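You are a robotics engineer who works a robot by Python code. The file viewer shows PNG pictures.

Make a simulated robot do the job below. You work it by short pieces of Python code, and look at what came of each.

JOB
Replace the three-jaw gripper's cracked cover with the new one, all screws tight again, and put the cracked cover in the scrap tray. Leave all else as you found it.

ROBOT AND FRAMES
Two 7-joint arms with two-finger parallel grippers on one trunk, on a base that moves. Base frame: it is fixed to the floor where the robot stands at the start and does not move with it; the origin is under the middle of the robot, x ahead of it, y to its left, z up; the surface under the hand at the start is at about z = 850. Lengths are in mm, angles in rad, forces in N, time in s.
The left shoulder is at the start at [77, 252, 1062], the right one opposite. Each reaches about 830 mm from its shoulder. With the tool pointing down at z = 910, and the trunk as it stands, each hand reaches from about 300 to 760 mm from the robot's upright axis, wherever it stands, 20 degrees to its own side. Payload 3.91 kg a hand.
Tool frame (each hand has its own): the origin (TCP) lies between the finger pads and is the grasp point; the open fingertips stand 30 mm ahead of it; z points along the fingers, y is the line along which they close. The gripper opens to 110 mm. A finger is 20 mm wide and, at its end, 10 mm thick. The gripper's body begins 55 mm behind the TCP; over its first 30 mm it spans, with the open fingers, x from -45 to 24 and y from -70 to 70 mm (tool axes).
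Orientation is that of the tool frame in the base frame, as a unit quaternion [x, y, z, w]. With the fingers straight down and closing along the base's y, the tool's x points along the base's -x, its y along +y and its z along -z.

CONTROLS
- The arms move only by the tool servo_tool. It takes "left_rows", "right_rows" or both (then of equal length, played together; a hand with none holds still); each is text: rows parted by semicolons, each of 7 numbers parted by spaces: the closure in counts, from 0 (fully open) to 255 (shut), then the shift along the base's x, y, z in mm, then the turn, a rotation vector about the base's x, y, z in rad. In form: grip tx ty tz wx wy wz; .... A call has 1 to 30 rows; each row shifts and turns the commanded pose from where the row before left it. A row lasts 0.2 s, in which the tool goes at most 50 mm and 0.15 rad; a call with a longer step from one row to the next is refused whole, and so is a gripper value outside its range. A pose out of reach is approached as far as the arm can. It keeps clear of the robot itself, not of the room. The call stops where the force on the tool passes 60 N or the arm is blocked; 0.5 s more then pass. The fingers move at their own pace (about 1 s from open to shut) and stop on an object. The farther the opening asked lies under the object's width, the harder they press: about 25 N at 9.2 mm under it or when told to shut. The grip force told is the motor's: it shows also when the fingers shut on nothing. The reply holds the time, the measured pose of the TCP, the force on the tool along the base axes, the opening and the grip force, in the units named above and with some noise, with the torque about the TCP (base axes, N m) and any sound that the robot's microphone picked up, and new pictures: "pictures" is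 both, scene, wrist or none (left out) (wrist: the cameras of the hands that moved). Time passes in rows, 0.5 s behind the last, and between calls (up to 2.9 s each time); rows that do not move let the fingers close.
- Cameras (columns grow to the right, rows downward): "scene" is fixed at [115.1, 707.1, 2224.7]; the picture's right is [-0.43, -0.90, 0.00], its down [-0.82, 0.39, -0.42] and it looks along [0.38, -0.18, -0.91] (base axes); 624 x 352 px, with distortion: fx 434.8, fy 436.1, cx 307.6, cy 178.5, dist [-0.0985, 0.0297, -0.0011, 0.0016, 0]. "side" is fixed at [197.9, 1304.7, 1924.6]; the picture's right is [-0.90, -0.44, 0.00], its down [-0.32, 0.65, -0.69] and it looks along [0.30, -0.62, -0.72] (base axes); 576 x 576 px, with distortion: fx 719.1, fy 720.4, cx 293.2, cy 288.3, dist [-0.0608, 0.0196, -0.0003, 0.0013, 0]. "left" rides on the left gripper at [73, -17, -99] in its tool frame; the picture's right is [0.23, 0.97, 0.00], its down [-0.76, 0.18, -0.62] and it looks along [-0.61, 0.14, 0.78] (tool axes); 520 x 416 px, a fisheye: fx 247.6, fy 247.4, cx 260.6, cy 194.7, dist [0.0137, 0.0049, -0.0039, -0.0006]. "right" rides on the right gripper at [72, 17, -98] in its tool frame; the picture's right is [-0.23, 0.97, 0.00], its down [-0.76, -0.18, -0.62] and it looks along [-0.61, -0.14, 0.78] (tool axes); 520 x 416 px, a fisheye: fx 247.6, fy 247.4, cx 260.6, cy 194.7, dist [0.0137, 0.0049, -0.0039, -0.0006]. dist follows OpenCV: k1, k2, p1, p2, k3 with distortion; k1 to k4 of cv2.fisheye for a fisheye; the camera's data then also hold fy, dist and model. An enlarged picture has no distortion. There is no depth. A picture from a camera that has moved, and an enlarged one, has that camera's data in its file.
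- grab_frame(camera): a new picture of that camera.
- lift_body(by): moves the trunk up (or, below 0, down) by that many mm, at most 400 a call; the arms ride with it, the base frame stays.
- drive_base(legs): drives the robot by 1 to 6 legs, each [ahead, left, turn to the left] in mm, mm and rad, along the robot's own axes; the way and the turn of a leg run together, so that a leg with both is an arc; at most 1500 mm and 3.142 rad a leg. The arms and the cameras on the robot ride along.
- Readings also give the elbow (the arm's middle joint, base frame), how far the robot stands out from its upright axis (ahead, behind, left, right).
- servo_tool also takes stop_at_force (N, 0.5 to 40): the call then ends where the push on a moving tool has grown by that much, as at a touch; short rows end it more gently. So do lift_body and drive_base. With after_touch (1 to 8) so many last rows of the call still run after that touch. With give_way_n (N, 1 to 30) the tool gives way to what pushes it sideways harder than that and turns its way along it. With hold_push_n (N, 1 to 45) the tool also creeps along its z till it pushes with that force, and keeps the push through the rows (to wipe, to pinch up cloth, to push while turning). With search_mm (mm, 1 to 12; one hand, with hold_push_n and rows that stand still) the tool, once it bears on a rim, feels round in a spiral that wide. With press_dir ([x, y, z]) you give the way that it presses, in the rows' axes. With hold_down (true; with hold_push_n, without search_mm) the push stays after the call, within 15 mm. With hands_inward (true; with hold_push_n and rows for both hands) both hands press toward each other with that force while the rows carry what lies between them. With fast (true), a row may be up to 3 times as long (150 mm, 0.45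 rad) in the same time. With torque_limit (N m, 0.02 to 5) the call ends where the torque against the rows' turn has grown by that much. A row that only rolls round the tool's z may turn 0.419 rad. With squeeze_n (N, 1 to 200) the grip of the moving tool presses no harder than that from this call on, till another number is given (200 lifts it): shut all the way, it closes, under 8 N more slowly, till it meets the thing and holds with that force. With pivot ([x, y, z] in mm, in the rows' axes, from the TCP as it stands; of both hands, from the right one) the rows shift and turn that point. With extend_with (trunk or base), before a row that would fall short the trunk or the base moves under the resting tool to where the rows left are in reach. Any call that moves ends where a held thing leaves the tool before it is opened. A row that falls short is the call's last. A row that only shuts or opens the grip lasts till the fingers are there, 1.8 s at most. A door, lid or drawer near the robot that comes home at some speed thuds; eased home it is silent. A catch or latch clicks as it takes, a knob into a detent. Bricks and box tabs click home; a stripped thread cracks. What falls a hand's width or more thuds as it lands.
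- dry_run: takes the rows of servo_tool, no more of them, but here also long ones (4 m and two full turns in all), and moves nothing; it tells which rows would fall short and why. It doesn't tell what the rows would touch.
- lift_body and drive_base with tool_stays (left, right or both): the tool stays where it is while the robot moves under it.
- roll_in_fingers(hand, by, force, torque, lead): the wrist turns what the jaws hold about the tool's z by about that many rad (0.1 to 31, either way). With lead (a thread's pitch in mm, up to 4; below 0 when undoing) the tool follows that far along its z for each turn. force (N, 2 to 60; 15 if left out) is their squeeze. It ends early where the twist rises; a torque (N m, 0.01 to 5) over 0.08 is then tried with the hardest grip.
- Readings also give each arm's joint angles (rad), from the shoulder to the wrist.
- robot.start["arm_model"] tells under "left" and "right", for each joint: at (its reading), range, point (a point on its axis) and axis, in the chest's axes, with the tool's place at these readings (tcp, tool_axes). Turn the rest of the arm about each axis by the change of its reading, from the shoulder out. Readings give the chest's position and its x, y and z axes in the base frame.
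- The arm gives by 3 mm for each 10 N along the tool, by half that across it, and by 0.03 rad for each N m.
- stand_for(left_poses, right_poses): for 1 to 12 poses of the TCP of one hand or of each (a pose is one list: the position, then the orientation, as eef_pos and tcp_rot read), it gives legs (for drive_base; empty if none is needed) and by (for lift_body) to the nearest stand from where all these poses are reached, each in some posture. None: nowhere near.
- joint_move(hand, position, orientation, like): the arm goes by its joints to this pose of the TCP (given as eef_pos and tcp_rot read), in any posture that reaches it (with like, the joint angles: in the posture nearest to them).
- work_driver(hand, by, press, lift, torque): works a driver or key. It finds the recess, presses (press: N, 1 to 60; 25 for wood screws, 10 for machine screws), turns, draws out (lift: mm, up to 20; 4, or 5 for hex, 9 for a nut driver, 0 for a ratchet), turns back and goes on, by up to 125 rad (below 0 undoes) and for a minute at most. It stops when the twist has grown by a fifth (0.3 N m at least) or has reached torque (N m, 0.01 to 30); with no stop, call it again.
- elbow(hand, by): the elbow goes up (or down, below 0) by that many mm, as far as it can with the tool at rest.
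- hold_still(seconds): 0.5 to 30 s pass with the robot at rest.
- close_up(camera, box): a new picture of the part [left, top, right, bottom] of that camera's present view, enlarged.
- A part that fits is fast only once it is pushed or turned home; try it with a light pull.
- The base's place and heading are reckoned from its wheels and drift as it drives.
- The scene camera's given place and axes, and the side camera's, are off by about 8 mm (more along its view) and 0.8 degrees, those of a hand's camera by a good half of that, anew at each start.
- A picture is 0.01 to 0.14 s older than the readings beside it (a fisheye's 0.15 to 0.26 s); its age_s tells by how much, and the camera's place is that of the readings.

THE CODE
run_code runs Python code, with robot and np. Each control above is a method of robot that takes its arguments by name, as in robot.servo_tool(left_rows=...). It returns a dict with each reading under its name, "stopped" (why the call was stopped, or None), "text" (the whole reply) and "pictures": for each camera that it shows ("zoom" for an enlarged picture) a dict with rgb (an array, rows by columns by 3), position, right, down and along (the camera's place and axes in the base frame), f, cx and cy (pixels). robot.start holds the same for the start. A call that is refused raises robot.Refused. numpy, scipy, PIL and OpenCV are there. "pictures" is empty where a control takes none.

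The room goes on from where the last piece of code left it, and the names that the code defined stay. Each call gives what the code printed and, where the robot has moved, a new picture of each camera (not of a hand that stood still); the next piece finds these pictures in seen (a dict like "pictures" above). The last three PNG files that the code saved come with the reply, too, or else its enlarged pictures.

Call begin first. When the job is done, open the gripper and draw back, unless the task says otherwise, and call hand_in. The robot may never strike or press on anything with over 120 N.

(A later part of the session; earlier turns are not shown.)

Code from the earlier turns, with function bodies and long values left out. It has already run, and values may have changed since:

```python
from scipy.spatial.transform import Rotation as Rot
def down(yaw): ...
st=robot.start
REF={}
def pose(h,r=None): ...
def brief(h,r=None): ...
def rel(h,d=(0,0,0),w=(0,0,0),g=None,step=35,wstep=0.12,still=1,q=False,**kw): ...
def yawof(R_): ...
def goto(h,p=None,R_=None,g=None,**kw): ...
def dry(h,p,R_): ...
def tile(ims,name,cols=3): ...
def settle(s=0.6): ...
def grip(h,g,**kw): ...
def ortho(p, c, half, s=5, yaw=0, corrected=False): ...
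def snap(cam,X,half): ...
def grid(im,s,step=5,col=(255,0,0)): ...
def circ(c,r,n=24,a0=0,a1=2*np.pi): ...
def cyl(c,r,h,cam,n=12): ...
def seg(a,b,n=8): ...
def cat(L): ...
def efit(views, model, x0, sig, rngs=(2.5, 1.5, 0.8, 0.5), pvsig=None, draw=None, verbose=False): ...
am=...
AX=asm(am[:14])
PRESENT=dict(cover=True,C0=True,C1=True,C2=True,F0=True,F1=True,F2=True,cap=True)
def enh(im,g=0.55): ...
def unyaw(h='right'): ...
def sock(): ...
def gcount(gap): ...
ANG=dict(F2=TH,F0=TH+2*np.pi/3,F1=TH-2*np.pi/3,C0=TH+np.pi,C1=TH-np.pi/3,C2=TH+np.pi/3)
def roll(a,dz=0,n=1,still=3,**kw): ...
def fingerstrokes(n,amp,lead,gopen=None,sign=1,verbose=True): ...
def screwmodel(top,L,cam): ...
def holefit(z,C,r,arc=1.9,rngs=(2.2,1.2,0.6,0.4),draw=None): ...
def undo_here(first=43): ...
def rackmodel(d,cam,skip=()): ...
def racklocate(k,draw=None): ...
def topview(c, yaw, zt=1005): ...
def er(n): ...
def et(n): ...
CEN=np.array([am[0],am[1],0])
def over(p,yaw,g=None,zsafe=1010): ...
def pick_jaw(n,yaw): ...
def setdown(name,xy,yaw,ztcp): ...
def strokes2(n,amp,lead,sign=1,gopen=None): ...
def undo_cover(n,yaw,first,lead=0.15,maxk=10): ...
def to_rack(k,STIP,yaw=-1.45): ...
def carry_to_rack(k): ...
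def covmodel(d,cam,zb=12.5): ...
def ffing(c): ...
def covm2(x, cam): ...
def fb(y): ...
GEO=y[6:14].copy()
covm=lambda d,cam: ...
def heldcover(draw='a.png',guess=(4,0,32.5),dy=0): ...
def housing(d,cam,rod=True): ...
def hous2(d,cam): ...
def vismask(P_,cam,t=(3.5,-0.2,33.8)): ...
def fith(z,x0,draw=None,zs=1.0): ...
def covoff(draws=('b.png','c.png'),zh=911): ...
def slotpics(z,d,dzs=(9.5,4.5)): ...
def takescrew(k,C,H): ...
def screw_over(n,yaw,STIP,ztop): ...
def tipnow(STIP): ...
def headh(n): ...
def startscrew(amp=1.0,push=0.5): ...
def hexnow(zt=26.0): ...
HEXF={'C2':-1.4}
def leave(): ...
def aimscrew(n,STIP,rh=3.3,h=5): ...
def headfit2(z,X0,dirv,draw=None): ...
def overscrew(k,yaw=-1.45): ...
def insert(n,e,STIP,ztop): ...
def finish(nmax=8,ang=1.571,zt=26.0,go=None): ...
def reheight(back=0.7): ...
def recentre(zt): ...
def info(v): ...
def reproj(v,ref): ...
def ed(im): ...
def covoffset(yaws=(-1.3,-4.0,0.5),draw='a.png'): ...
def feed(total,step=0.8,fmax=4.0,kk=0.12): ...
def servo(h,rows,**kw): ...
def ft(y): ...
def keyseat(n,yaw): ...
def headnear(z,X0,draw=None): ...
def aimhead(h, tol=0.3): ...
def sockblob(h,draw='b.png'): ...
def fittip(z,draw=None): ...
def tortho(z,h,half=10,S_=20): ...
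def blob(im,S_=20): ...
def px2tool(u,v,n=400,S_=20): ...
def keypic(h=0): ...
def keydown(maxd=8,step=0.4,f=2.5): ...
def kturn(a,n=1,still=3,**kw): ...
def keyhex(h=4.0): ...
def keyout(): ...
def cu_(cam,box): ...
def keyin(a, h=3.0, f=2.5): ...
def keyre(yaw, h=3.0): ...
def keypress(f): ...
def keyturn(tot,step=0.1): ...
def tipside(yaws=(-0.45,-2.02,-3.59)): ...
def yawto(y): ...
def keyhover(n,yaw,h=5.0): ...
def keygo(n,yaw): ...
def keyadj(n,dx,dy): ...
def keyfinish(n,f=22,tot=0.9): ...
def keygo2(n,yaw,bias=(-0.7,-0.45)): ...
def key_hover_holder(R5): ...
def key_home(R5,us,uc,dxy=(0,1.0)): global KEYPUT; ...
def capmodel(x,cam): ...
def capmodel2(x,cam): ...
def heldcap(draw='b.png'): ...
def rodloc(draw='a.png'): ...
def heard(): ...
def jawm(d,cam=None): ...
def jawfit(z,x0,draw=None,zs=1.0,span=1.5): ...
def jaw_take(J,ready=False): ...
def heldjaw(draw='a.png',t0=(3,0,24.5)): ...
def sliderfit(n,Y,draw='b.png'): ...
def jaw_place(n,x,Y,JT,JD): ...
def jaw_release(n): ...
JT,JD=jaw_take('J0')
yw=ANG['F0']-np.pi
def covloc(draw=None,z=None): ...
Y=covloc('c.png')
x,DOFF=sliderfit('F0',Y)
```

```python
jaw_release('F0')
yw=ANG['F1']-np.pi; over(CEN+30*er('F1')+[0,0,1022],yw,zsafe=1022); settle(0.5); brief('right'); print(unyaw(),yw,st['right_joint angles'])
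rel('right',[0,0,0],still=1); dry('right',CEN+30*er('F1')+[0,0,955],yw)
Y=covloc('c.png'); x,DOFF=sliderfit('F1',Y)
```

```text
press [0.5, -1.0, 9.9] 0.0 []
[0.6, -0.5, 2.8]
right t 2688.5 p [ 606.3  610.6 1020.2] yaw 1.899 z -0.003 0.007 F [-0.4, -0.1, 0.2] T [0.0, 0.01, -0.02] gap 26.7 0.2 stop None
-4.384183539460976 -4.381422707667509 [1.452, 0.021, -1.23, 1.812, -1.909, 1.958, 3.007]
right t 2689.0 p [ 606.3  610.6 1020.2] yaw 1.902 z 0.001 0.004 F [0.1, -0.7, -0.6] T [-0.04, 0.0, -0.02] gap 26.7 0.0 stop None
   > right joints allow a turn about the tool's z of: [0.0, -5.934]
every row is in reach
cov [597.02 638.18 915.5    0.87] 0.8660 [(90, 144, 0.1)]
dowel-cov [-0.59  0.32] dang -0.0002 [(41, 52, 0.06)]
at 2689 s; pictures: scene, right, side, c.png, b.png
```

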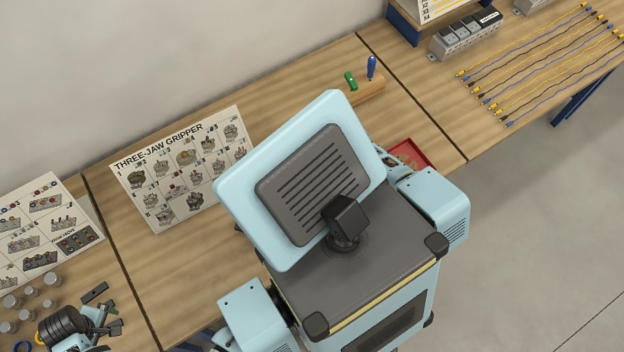

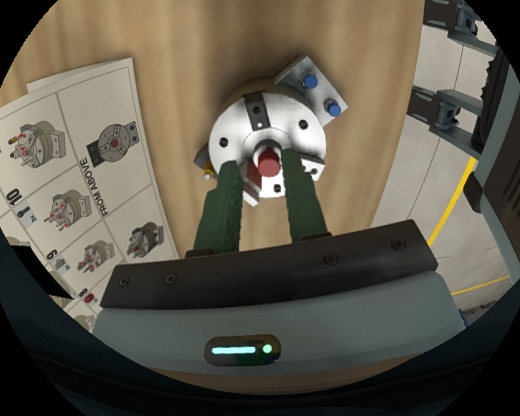

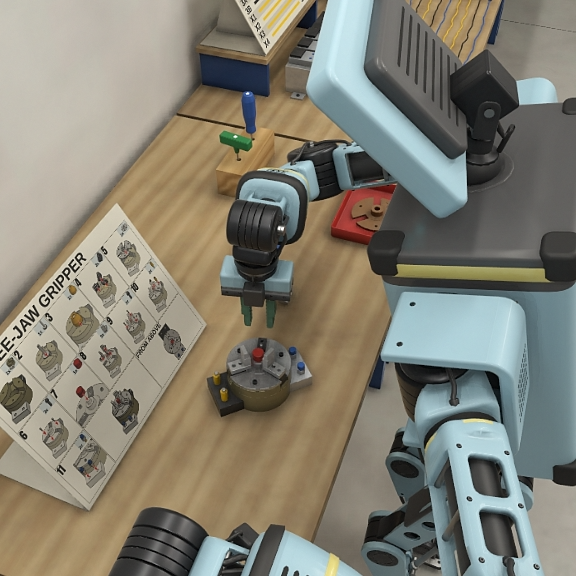

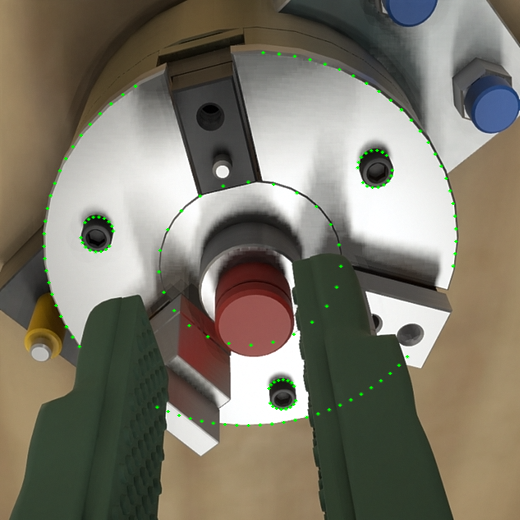

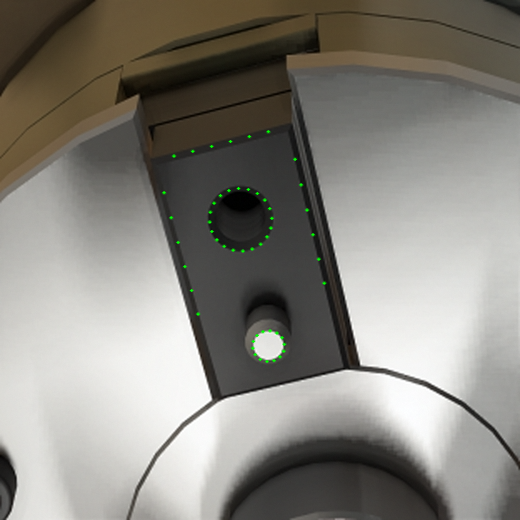

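```python
JT,JD=jaw_take('J1')
yw=ANG['F1']-np.pi+0.003; over(CEN+30*er('F1')+[0,0,1022],yw,zsafe=1022); settle(0.6); Y=covloc('c.png'); x,DOFF=sliderfit('F1',Y); brief('right')
assert efit.info[0][0]>25 and abs(unyaw()-yw)<0.02
dz,w=jaw_place('F1',x,Y,JT,JD)
```

```text
jaw [649.14 422.98 859.6    1.69] -1.453 [(59, 74, 0.03)]
right t 2700.3 p [651.9 419.  883.9] yaw -1.449 z 0.000 -0.003 F [-0.1, -0.1, 0.4] T [-0.04, 0.02, -0.03] gap 19.6 25.7 stop None
jaw in tool [ 2.95  0.02 24.36] -0.0011 [(66, 74, 0.03)]
cov [597.25 638.68 916.67   0.86] 0.8620 [(71, 144, 0.12)]
dowel-cov [-0.49  0.45] dang 0.0028 [(48, 52, 0.07)]
right t 2709.9 p [ 606.4  610.8 1023.2] yaw 1.906 z -0.005 -0.004 F [0.0, 0.0, -0.3] T [0.01, 0.04, 0.0] gap 19.6 25.4 stop None
e [  0.48   0.09 -66.58] dyaw 0.003
['0.8:0,0,-1.5', '1.6:1,0,-0.1', '2.4:-0,-1,0.1', '3.2:-0,0,-0.5', '4.0:-0,0,-0.4', '4.8:-0,0,0.1', '5.6:1,0,-0.2', '6.4:0,-1,-0.2', '7.2:-0,0,-0.5', '8.0:-0,-1,1.1', '8.8:0,-1,3.0', '9.6:0,-0,5.2']
right t 2722.8 p [606.4 610.9 956.5] yaw 1.906 z -0.005 -0.004 F [0.0, -0.5, 5.2] T [0.01, 0.0, 0.03] gap 19.6 25.1 stop None
   > right joints allow a turn about the tool's z of: [0.0, -5.934]
jaw top - expected -0.12412598614469061 went 9.6
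at 2723 s; pictures: scene, right, side, c.png, b.png, a.png
```

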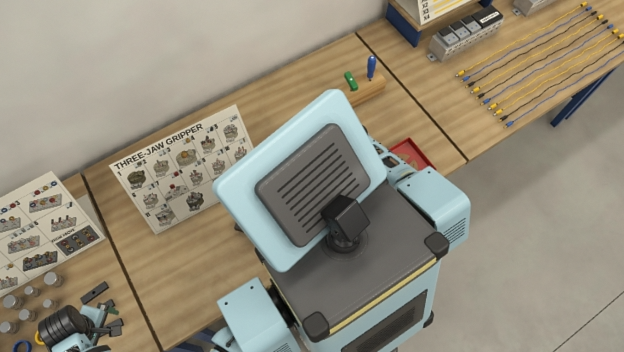

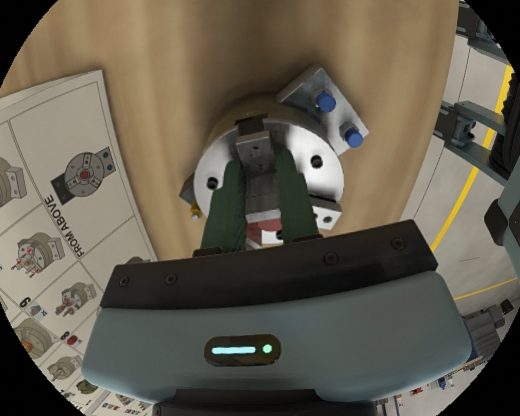

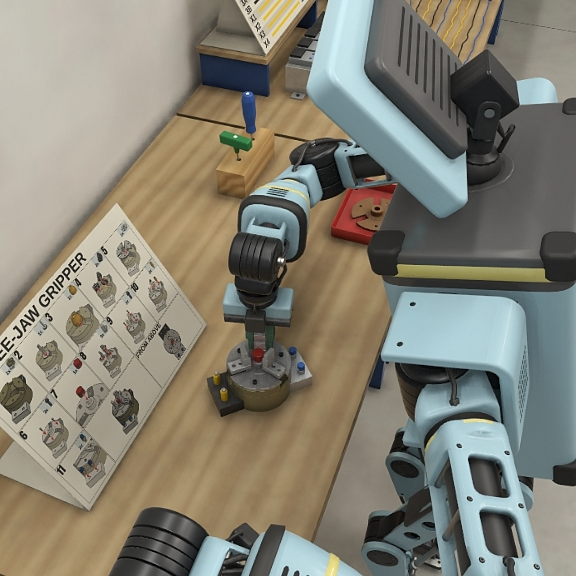

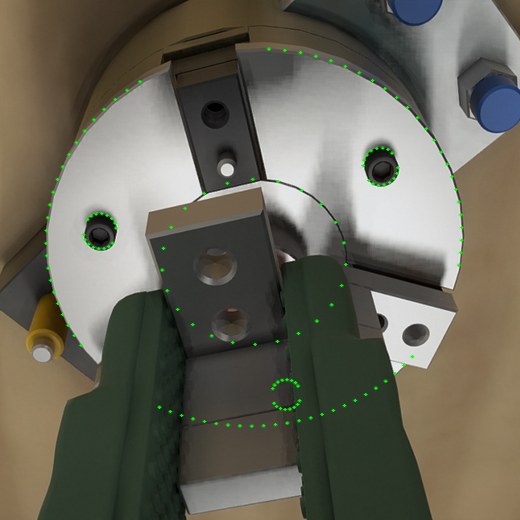

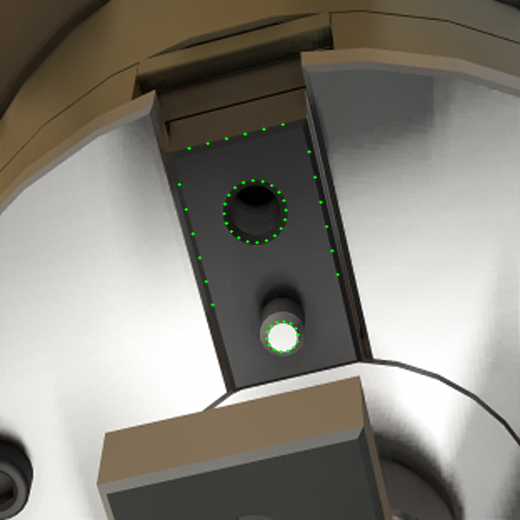

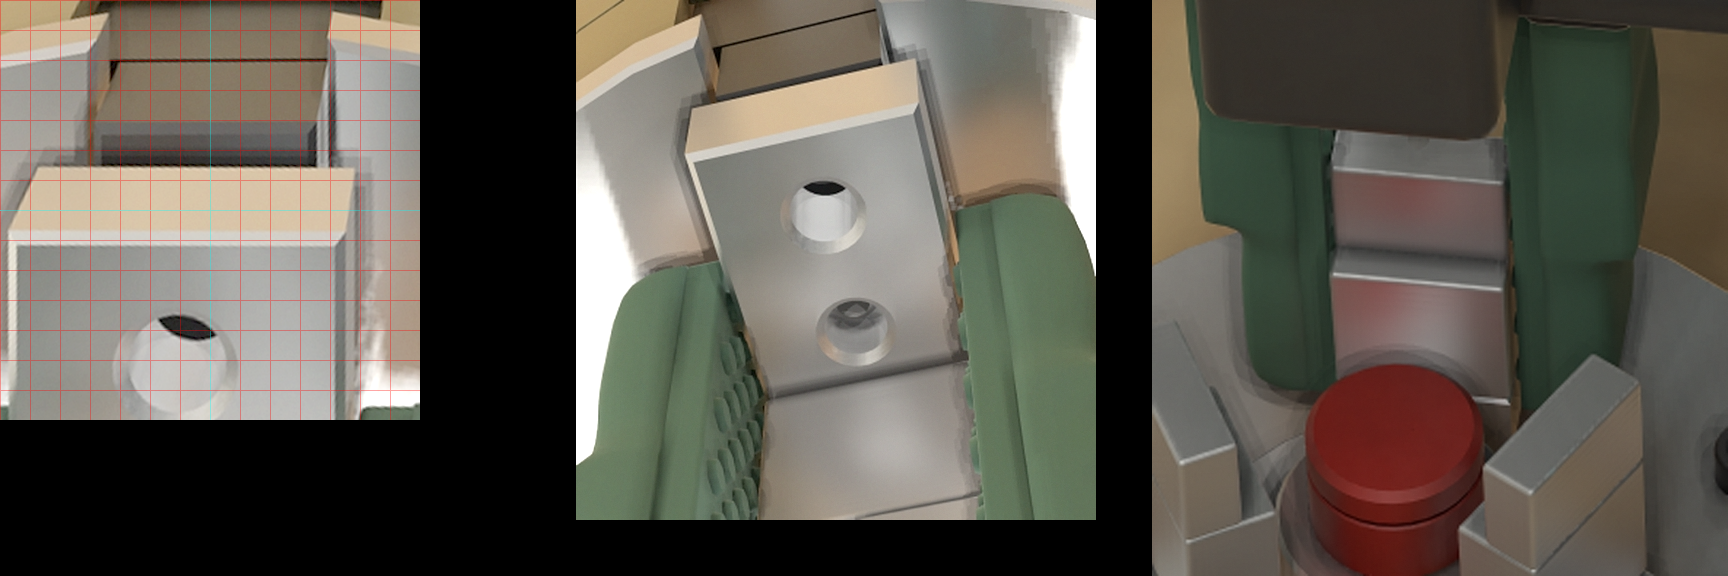

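```python
jaw_release('F1')
C,H,z=overscrew('H0'); zs=snap('side',[*CEN[:2],915],80); tile([reproj(REF['side_asm'],zs),zs],'d.png'); assert np.linalg.norm((H-C)[:2])<1.8
STIP=takescrew('H0',C,H); print(STIP)
def jaw_aim(n,yaw,STIP):
    R_=down(yaw); P_=np.r_[AX[n][:2],932.0]+[0.2,-0.4,0]
    over(P_-R_.apply(STIP)+[0,0,50],yaw,zsafe=1022); r=goto('right',P_+[0,0,22]-R_.apply(STIP),yaw,q=True,step=10,stop_at_force=4); assert not r['stopped']; settle(0.6)
    for h in (10,None):
        z=snap('right',P_+[0,0,2],20); d=jawfit(z,[*(P_-12*er(n))[:2],932.0,ANG[n]],'b.png',zs=0.7); Hh=d[:3]+12*np.array([np.cos(d[3]),np.sin(d[3]),0]); e=Hh-tipnow(STIP); print('jaw',d,'dang %.3f'%(d[3]-ANG[n]),efit.info,'e',e)
        if h: r=rel('right',[e[0],e[1],e[2]+h],q=True,step=4,stop_at_force=4,still=2); assert not r['stopped']; settle(0.5)
    return e
e=jaw_aim('F2',ANG['F2']-np.pi,STIP); brief('right')
```

```text
press [-0.6, -1.2, 7.5] 0.0 []
[0.5, 0.4, 1.6]
rack [ 0.63 -0.    0.94 -0.  ] [(45, 140, 0.07)]
head-hole [ 0.04  0.26 11.1 ] [(31, 32, 0.05)] tcp [-0.62  1.01 46.41]
right t 2740.6 p [739.9 325.7 895.5] yaw -1.452 z 0.002 0.006 F [-0.2, 0.1, -0.1] T [0.01, 0.03, -0.02] gap 6.9 25.4 stop None
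held screw [-0.23  0.04 22.81 14.8 ] [(27, 40, 0.03)]
[-0.23  0.04 42.62]
jaw [619.13 663.4  932.17   0.85] dang -0.001 [(40, 74, 0.03)] e [  0.44   0.92 -22.42]
jaw [619.98 662.79 932.08   0.97] dang 0.112 [(34, 74, 0.05)] e [ 0.37  0.07 -9.71]
right t 2752.8 p [626.6 673.1 984.4] yaw -2.286 z -0.001 -0.007 F [-0.2, 0.1, 0.5] T [0.05, 0.01, 0.03] gap 6.9 25.1 stop None
at 2753 s; pictures: scene, right, side, d.png, a.png, b.png
```

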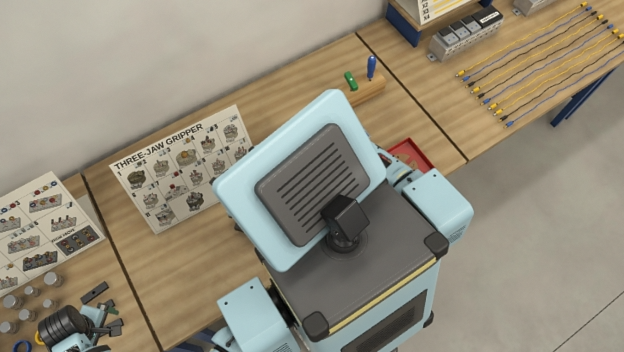

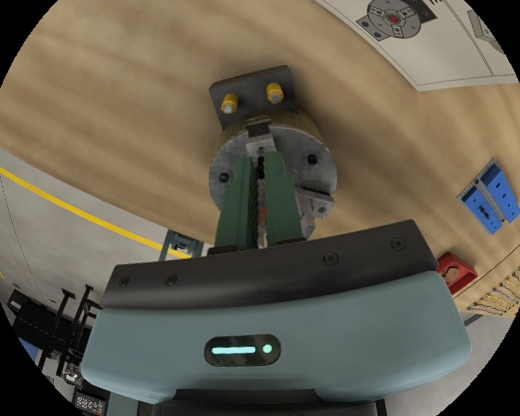

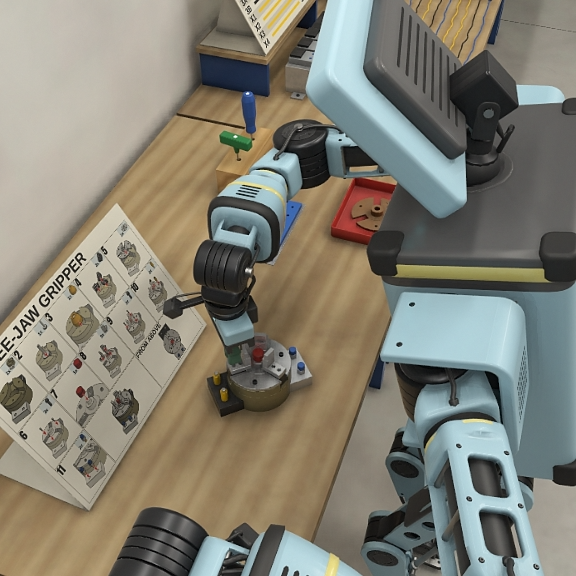

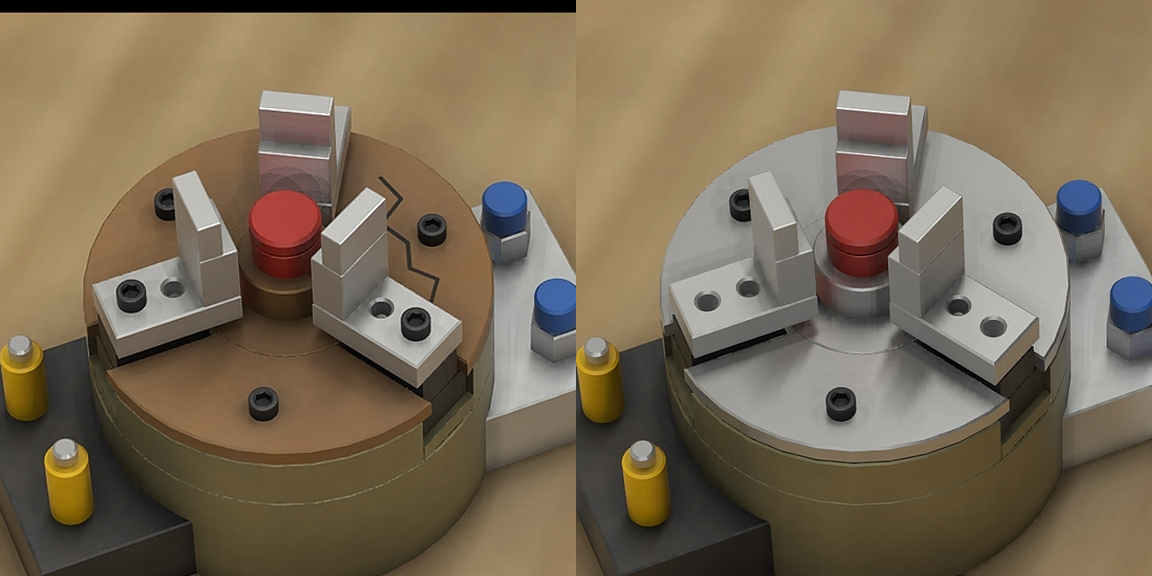

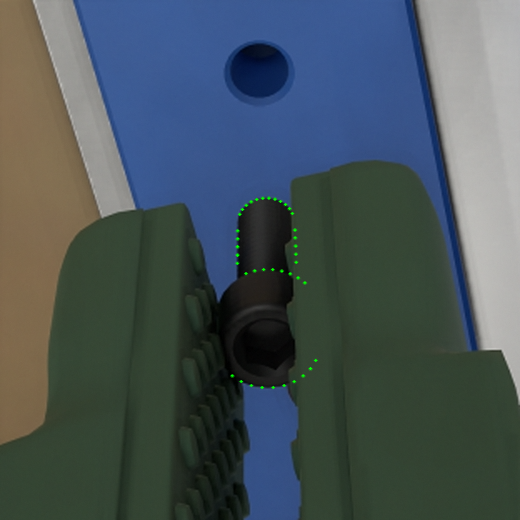

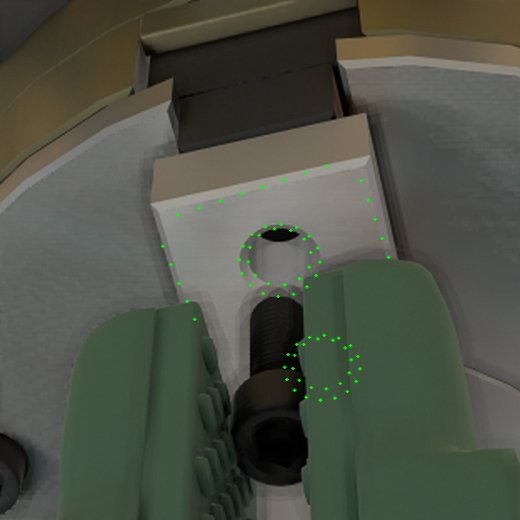

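```python
def jaw_feed(n,e):
    rel('right',[e[0],e[1],e[2]+3],q=True,still=2,step=3); w=feed(18,0.8,fmax=3.5); brief('right'); print('depth',w-3,'by reading',932-tipnow(STIP)[2])
    jaw_feed.im=enh(snap('right',np.r_[AX[n][:2],937],14)['rgb'],0.7); return w-3
dep=jaw_feed('F2',[0.55,0.3,-9.7]); tile([jaw_feed.im,snap('side',AX['F2'],25)],'a.png')
```

```text
['0.8:-1,-0,0.3', '1.6:-0,-0,0.7', '2.4:-0,0,0.8', '3.2:1,-0,-1.0', '4.0:-0,0,0.5', '4.8:-1,-0,0.5', '5.6:0,-0,0.4', '6.4:1,0,0.0', '7.2:-0,2,-0.6', '8.0:-0,0,0.4', '8.8:0,-0,-0.1', '9.6:0,1,0.4', '10.4:-0,-0,-1.4', '11.2:-1,-0,-1.1', '12.0:1,-0,0.9', '12.8:-1,1,0.6', '13.6:-1,-0,-0.1', '14.4:-1,-0,-0.2', '15.2:0,0,2.5', '16.0:-1,-1,5.4']
right t 2767.9 p [627.1 673.9 964.3] yaw -2.286 z 0.001 -0.006 F [-0.9, -0.9, 5.4] T [-0.01, -0.02, 0.0] gap 6.9 24.9 stop None
   > right joints allow a turn about the tool's z of: [2.269, -3.84]
depth 13.000000000000004 by reading 10.315495009403321
at 2768 s; pictures: scene, right, side, a.png
```

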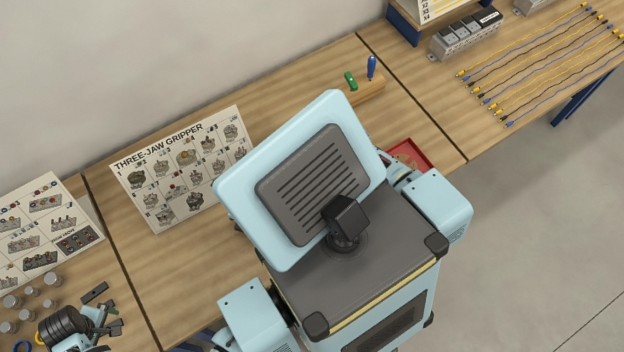

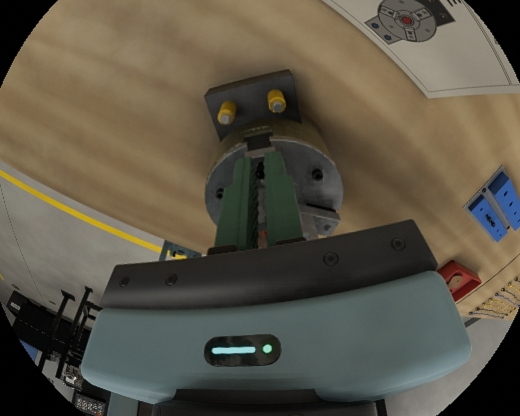

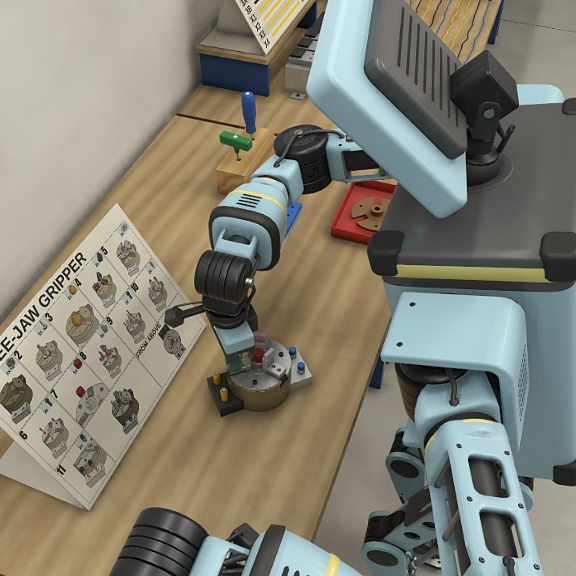

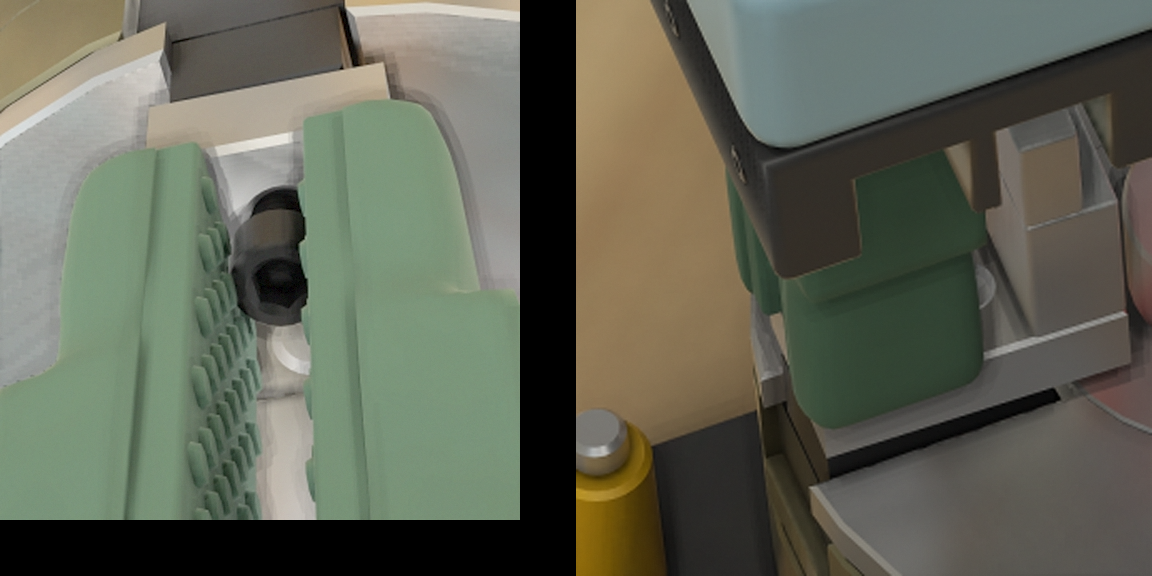

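```python
def startscrew2(amp=0.36,go=None):
    go=go or gcount(13.5)
    servo('right',[[255,0,0,0,0,0,-amp/2]]*2+[[255,0,0,0,0,0,0]]*2); print('turned',st['right_wrist_force'],st['right_finger_gap'])
    servo('right',[[go,0,0,0,0,0,0]]*2+[[go,0,0,0,0,0,amp]]+[[go,0,0,0,0,0,0]]*2)
def touchset(back=0.9):
    log=[]
    for i in range(14):
        rel('right',[0,0,-0.4],still=3,q=True); fz=st['right_wrist_force'][2]; log.append(fz)
        if fz>2.2: break
    print('touch',log,pose('right')[0][2]); rel('right',[0,0,0.3*fz+back],still=3,q=True)
rel('right',[0,0,0.7],q=True,still=2); startscrew2(); rel('right',[0,0,1.0],q=True); touchset(); a,s=hexnow(22.0); print(hexnow.t); im0=hexnow.im
roll(0.36,still=1); ok=fingerstrokes(14,0.36,0,sign=-1); roll(-0.36,still=2); a,s=hexnow(23.3); print(hexnow.t); tile([im0,hexnow.im],'a.png')
```

```text
turned [0.8, -0.2, 2.4] 6.9
touch [-1.2, -0.8, 0.5, 2.7] 963.0
[ 0.77  0.03 22.  ]
yaw -1.928 z 964.3 F [-0.3, -0.1, -0.2] T [0.01, 0.02, 0.01] gap 12.8 0.2  
['-1,1,0/0.00/7.4', '-1,-0,-1/0.00/7.5', '1,-1,-1/0.01/6.7', '-0,1,-0/-0.02/7.2', '-1,-1,-0/-0.01/7.4', '-0,-1,0/-0.01/6.9', '-1,0,-0/-0.02/6.7', '-2,-2,0/0.01/7.5', '0,0,0/0.02/7.5', '-0,-1,0/0.00/7.0', '0,0,0/-0.02/7.4', '1,-0,0/0.00/7.2', '-0,-0,1/0.00/7.1', '2,0,-0/0.02/7.5']
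yaw -2.286 z 964.5 F [0.0, 0.2, -0.5] T [0.0, 0.01, 0.01] gap 13.2 0.0  
[ 0.41  0.24 23.3 ]
at 2820 s; pictures: scene, right, side, a.png
```

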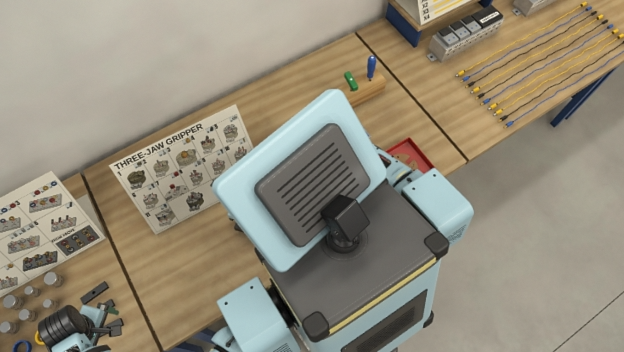

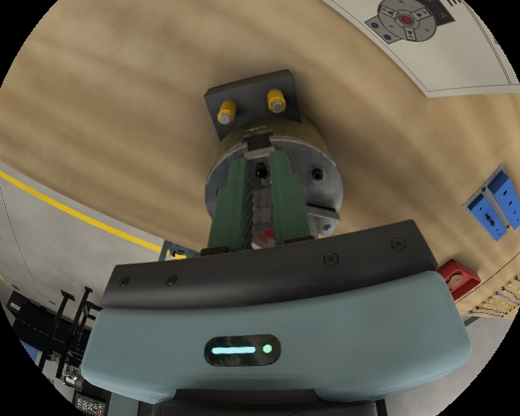

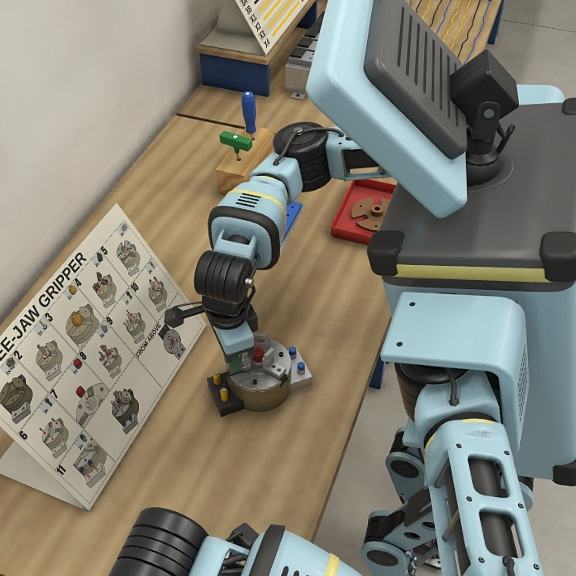

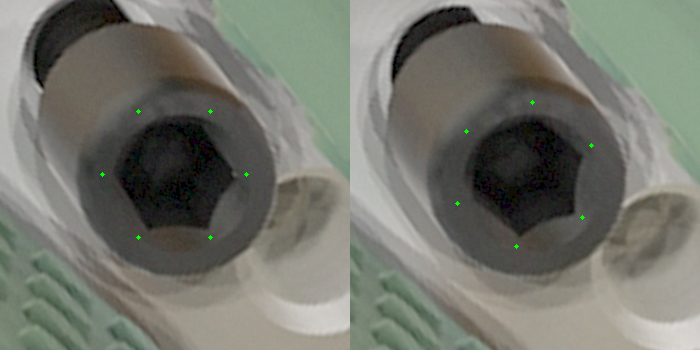

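```python
roll(0.36,still=1); ok=fingerstrokes(29,0.36,0,sign=-1)
if ok: HEXF['F2'],done=finish(nmax=10,ang=0.72,zt=26.2,go=gcount(13.5)); print(done); tile(finish.ims,'a.png')
```

```text
yaw -1.928 z 964.1 F [0.5, 0.0, -0.1] T [-0.02, -0.01, -0.01] gap 13.2 0.0  
['-1,-1,0/-0.01/7.5', '0,-1,0/0.00/6.9', '-0,-0,0/0.04/7.4', '0,-0,0/0.01/7.5', '-1,0,-0/-0.02/7.1', '-0,-0,-0/-0.01/7.5', '-0,0,1/-0.01/7.4', '-1,1,-0/0.03/7.4', '-1,-1,-1/0.02/7.2', '-1,-2,0/-0.01/7.6', '-0,-0,-0/0.00/7.2', '-1,0,-0/-0.01/6.9', '-1,-0,1/0.01/7.4', '-1,-0,1/0.01/7.3', '1,-1,-0/0.03/6.9', '0,1,1/0.00/7.2', '-1,1,-0/0.00/7.0', '0,1,-0/0.02/7.0', '-1,-0,0/0.02/7.4', '-1,0,1/0.04/7.2', '-1,-0,0/-0.01/6.9', '-0,-0,0/0.01/7.5', '-0,0,0/0.00/7.2', '0,-0,0/0.03/6.9', '-0,-0,-0/0.03/6.9', '0,-0,0/0.01/7.5', '-0,-1,-0/-0.01/7.2', '-0,0,0/0.05/7.3', '0,-1,0/0.03/7.1']
hex -28.8 d -23.2 gap 7.2 [ 0.47 -0.35] [-0.2, 0.1, 0.6]
hex 6.6 d -24.6 gap 7.4 [ 0.49 -0.41] [0.7, 0.1, -0.4]
hex -15.6 d -22.2 gap 7.0 [ 0.51 -0.28] [-0.2, 0.0, 0.1]
hex -21.4 d -5.8 gap 7.0 [ 0.41 -0.21] [-0.7, -1.2, 0.2]
hex -23.5 d -2.2 gap 6.7 [-0.31  0.09] [0.0, 0.0, -0.8]
hex -24.5 d -1.0 gap 7.0 [ 0.19 -0.41] [0.1, -0.5, 0.0]
True
at 2927 s; pictures: scene, right, side, a.png
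```

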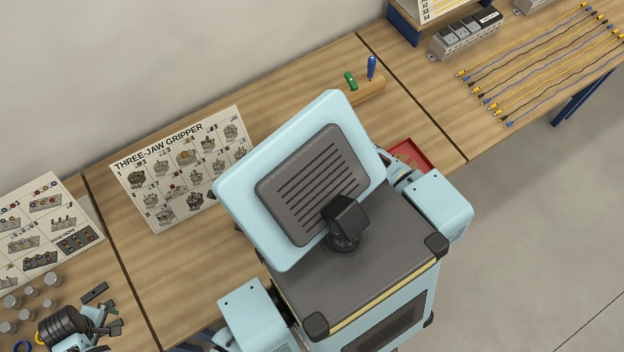

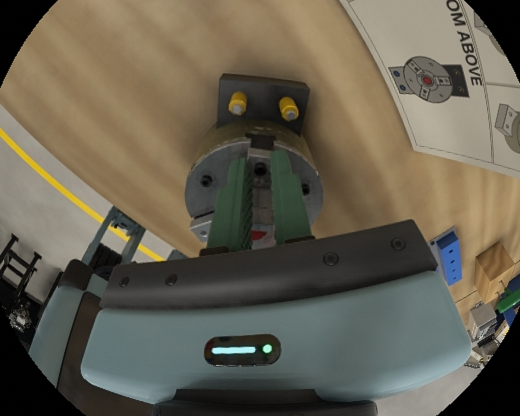

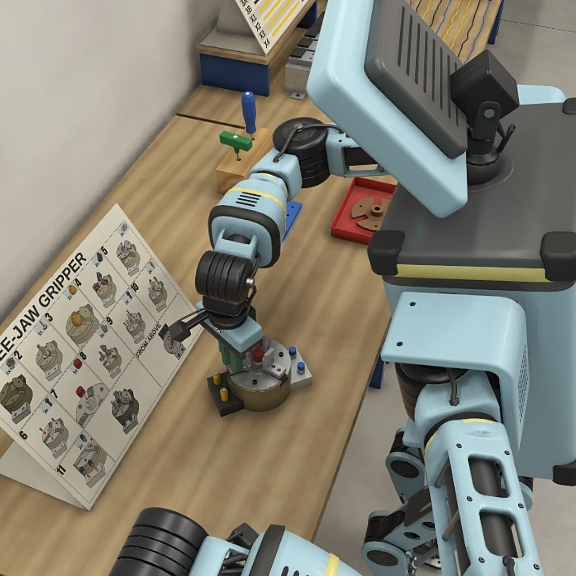

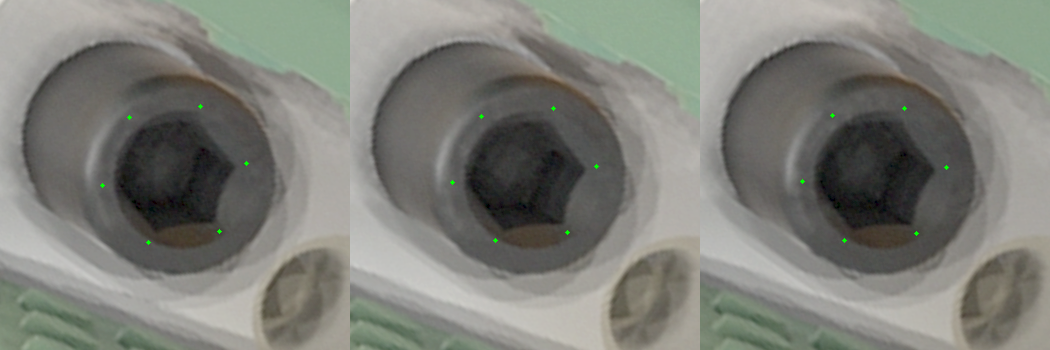

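```python
def leavejaw():
    roll(-0.36,still=2); r=rel('right',[0,0,40],step=5,stop_at_force=4,q=True); assert not r['stopped']; rel('right',[0,0,1022-pose('right')[0][2]],q=True)
leavejaw(); PRESENT['F2']=True
C,H,z=overscrew('H1'); assert np.linalg.norm((H-C)[:2])<1.8
STIP=takescrew('H1',C,H); print(STIP)
def jawm_out(d,cam=None):
    c=np.array(d[:3]); e1=np.array([np.cos(d[3]),np.sin(d[3]),0]); e2=np.array([-np.sin(d[3]),np.cos(d[3]),0])
    return cat([circ(c,3.65,20),seg(c+7.4*e1-8*e2,c+7.4*e1+8*e2,10),seg(c+1*e1-9.4*e2,c+6.5*e1-9.4*e2,6),seg(c+1*e1+9.4*e2,c+6.5*e1+9.4*e2,6),seg(c+8*e1-8*e2-[0,0,10],c+8*e1+8*e2-[0,0,10],8)])
def jawhole(n,draw='b.png'):
    P_=np.r_[AX[n][:2],932.0]+[0.2,-0.4,0]; z=snap('right',P_+[0,0,2],20); best=None
    for dx in (-1.6,-0.5,0.5,1.6):
        for dy_ in (-1.6,-0.5,0.5,1.6):
            d=efit([z],jawm_out,[P_[0]+dx,P_[1]+dy_,932,ANG[n]+0.005],[3,3,0.4,0.015],rngs=(0.9,0.4))
            if best is None or efit.info[0][0]>best[0]: best=(efit.info[0][0],d)
    d=efit([z],jawm_out,best[1],[3,3,0.4,0.015],rngs=(0.35,),draw=draw); print('hole',d,'dang %.3f'%(d[3]-ANG[n]),efit.info); return d[:3]
def jaw_aim(n,yaw,STIP):
    R_=down(yaw); P_=np.r_[AX[n][:2],932.0]+[0.2,-0.4,0]
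    over(P_-R_.apply(STIP)+[0,0,50],yaw,zsafe=1022); r=goto('right',P_+[0,0,22]-R_.apply(STIP),yaw,q=True,step=10,stop_at_force=4); assert not r['stopped']; settle(0.6)
    e=jawhole(n)-tipnow(STIP); print(e); r=rel('right',[e[0],e[1],e[2]+10],q=True,step=4,stop_at_force=4,still=2); assert not r['stopped']; settle(0.5)
    e=jawhole(n)-tipnow(STIP); print(e); return e
e=jaw_aim('F0',ANG['F0']-np.pi,STIP); brief('right')
```

```text
yaw -2.286 z 963.7 F [0.5, -0.5, -0.4] T [-0.07, -0.02, -0.04] gap 13.5 0.0  
rack [ 0.57 -1.03  0.09 -0.  ] [(91, 160, 0.08)]
head-hole [ 0.22 -0.94 11.1 ] [(32, 32, 0.05)] tcp [-0.15  0.67 47.06]
right t 2940.3 p [743.3 295.9 895.1] yaw -1.455 z -0.003 0.003 F [0.6, -0.5, -0.3] T [-0.03, 0.0, 0.02] gap 6.7 25.1 stop None
held screw [-0.12 -0.3  23.39 14.73] [(29, 40, 0.04)]
[-0.12 -0.3  43.13]
hole [552.46 647.04 931.94   2.96] dang 0.010 [(43, 50, 0.04)]
[  0.09   0.28 -20.74]
hole [552.52 646.16 931.67   2.96] dang 0.007 [(38, 50, 0.07)]
[-0.25 -0.01 -9.9 ]
right t 2952.0 p [552.7 646.4 984.7] yaw -0.190 z 0.000 0.002 F [-0.1, 0.1, -0.8] T [-0.02, 0.0, 0.03] gap 6.7 24.7 stop None
at 2952 s; pictures: scene, right, side, a.png, b.png
```

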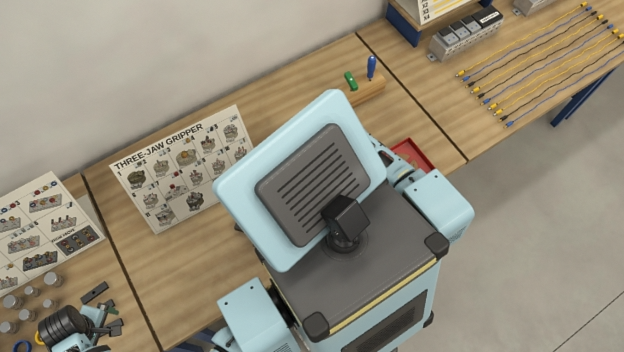

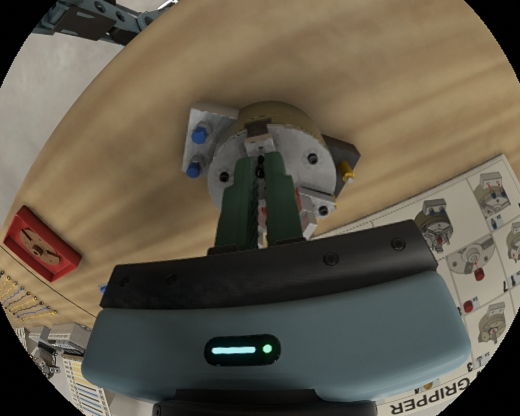

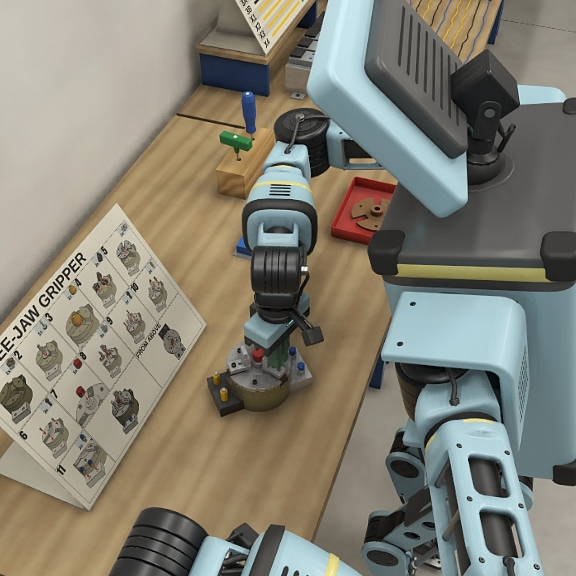

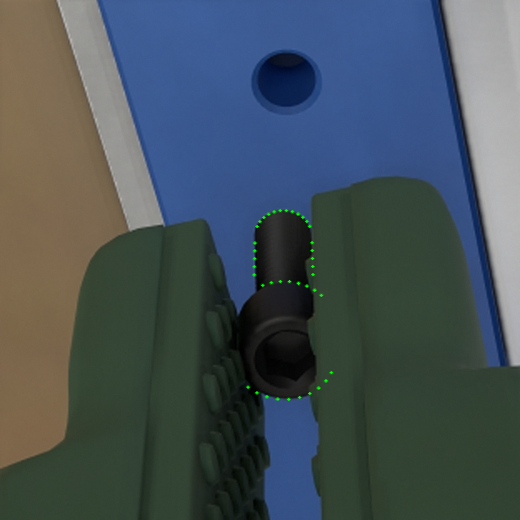

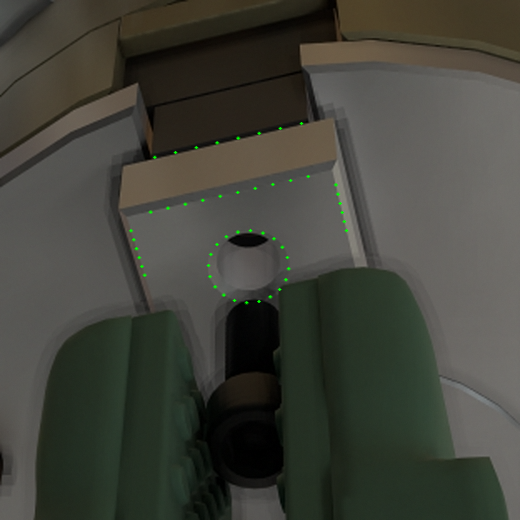

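```python
dep=jaw_feed('F0',e)
assert dep>10
rel('right',[0,0,max(0,st['right_wrist_force'][2]*0.3-1.0)],q=True,still=2); startscrew2(); rel('right',[0,0,1.0],q=True); touchset(); a,s=hexnow(22.0); print(hexnow.t); im0=hexnow.im
roll(0.36,still=1); ok=fingerstrokes(12,0.36,0,sign=-1); assert ok
finish(nmax=3,ang=0.72,zt=23.3,go=gcount(13.5)); im1=hexnow.im
ok=fingerstrokes(22,0.36,0,sign=-1); assert ok
HEXF['F0'],done=finish(nmax=18,ang=0.72,zt=26.0,go=gcount(13.5)); print(done); tile([im0,im1]+finish.ims,'a.png')
```

```text
['0.8:-0,-0,-0.6', '1.6:-0,-1,0.6', '2.4:-1,-0,-0.5', '3.2:-0,0,0.4', '4.0:-0,-0,-0.2', '4.8:-1,0,-0.9', '5.6:-1,-1,0.1', '6.4:-1,-0,0.3', '7.2:0,-0,0.0', '8.0:0,0,-0.3', '8.8:-0,-0,-1.1', '9.6:-0,1,-0.9', '10.4:-0,-2,-0.2', '11.2:0,-0,0.1', '12.0:-0,-0,-0.1', '12.8:0,0,-0.8', '13.6:0,0,-2.6', '14.4:0,0,-1.0', '15.2:0,-0,2.7', '16.0:-1,-1,4.8']
right t 2967.1 p [551.8 647.5 964.1] yaw -0.190 z 0.000 0.002 F [-1.0, -0.9, 4.8] T [-0.03, 0.03, 0.03] gap 6.7 25.1 stop None
   > right joints allow a turn about the tool's z of: [4.014, -1.92]
depth 13.000000000000004 by reading 11.025551118054864
turned [1.2, 0.3, 4.5] 6.7
touch [-0.4, 0.0, -0.8, -0.3, 1.5, 2.4] 962.1
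[-0.01  0.03 22.  ]
yaw 0.166 z 962.1 F [-0.2, -0.2, 0.8] T [0.01, 0.0, -0.01] gap 12.9 0.0  
['0,-0,1/0.01/7.3', '1,2,1/0.02/7.5', '-1,1,1/0.05/7.1', '1,0,0/0.03/7.2', '0,-0,0/0.02/7.1', '0,0,-1/0.02/6.9', '-0,1,-0/0.00/7.0', '0,2,0/0.03/7.3', '0,0,-0/-0.02/7.0', '0,0,-1/-0.01/7.0', '0,-0,1/0.02/7.3', '-1,-0,0/0.01/7.3']
hex -26.9 d -41.4 gap 7.0 [0.06 0.79] [0.1, -0.3, 0.3]
hex -6.9 d -40.0 gap 7.2 [0.05 0.8 ] [0.6, 0.1, -0.9]
hex 12.2 d -40.8 gap 6.9 [ 0.26 -0.08] [-0.2, 1.4, 0.0]
['0,-1,1/0.02/6.8', '0,1,0/0.00/7.6', '-1,-0,0/0.02/7.4', '-0,-0,-1/0.00/7.0', '-0,-0,-0/-0.01/7.1', '1,-0,0/0.02/7.0', '-0,0,0/0.01/7.0', '-1,0,-0/0.00/7.2', '0,-0,-1/0.00/7.2', '0,-0,0/0.01/6.8', '-0,1,0/-0.02/7.2', '0,2,-0/-0.03/7.4', '-0,-1,-0/0.01/7.2', '-1,-0,0/0.04/7.3', '1,1,-0/0.01/7.3', '-0,-0,0/-0.01/7.2', '-1,-1,0/0.02/7.2', '1,-1,0/0.02/7.2', '0,-1,0/-0.06/7.1', '-1,0,0/-0.01/6.9', '-1,0,-0/0.03/7.8', '-0,0,0/0.02/7.2']
hex 27.3 d -44.1 gap 6.8 [-0.16 -0.14] [-0.1, -0.1, 0.0]
hex -12.2 d -39.5 gap 7.3 [-0.32  0.45] [-0.1, 1.7, 0.4]
hex 5.3 d -42.5 gap 7.3 [-0.27 -0.03] [0.0, 1.0, 0.1]
hex 24.5 d -40.7 gap 7.0 [-0.58  0.38] [-1.3, 0.3, -0.7]
hex -16.6 d -41.2 gap 7.0 [-0.42 -0.07] [0.0, 0.1, 0.2]
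hex 2.6 d -40.8 gap 7.1 [-0.56 -0.06] [0.0, -0.2, -0.4]
hex 29.3 d -33.3 gap 7.1 [-0.35 -0.2 ] [-0.4, 0.5, 0.7]
hex -5.5 d -34.8 gap 7.0 [-0.16 -0.42] [-0.2, 0.6, 0.1]
hex -18.1 d -12.6 gap 7.3 [-0.15  0.15] [-1.1, 1.3, -0.2]
hex -23.8 d -5.7 gap 6.7 [-0.39 -0.4 ] [1.1, 1.0, -0.1]
hex -26.0 d -2.2 gap 7.0 [-0.93  0.19] [-0.5, 1.0, 0.7]
hex -28.1 d -2.1 gap 6.8 [-0.37 -0.35] [-0.7, 1.1, 0.7]
True
at 3129 s; pictures: scene, right, side, a.png
```

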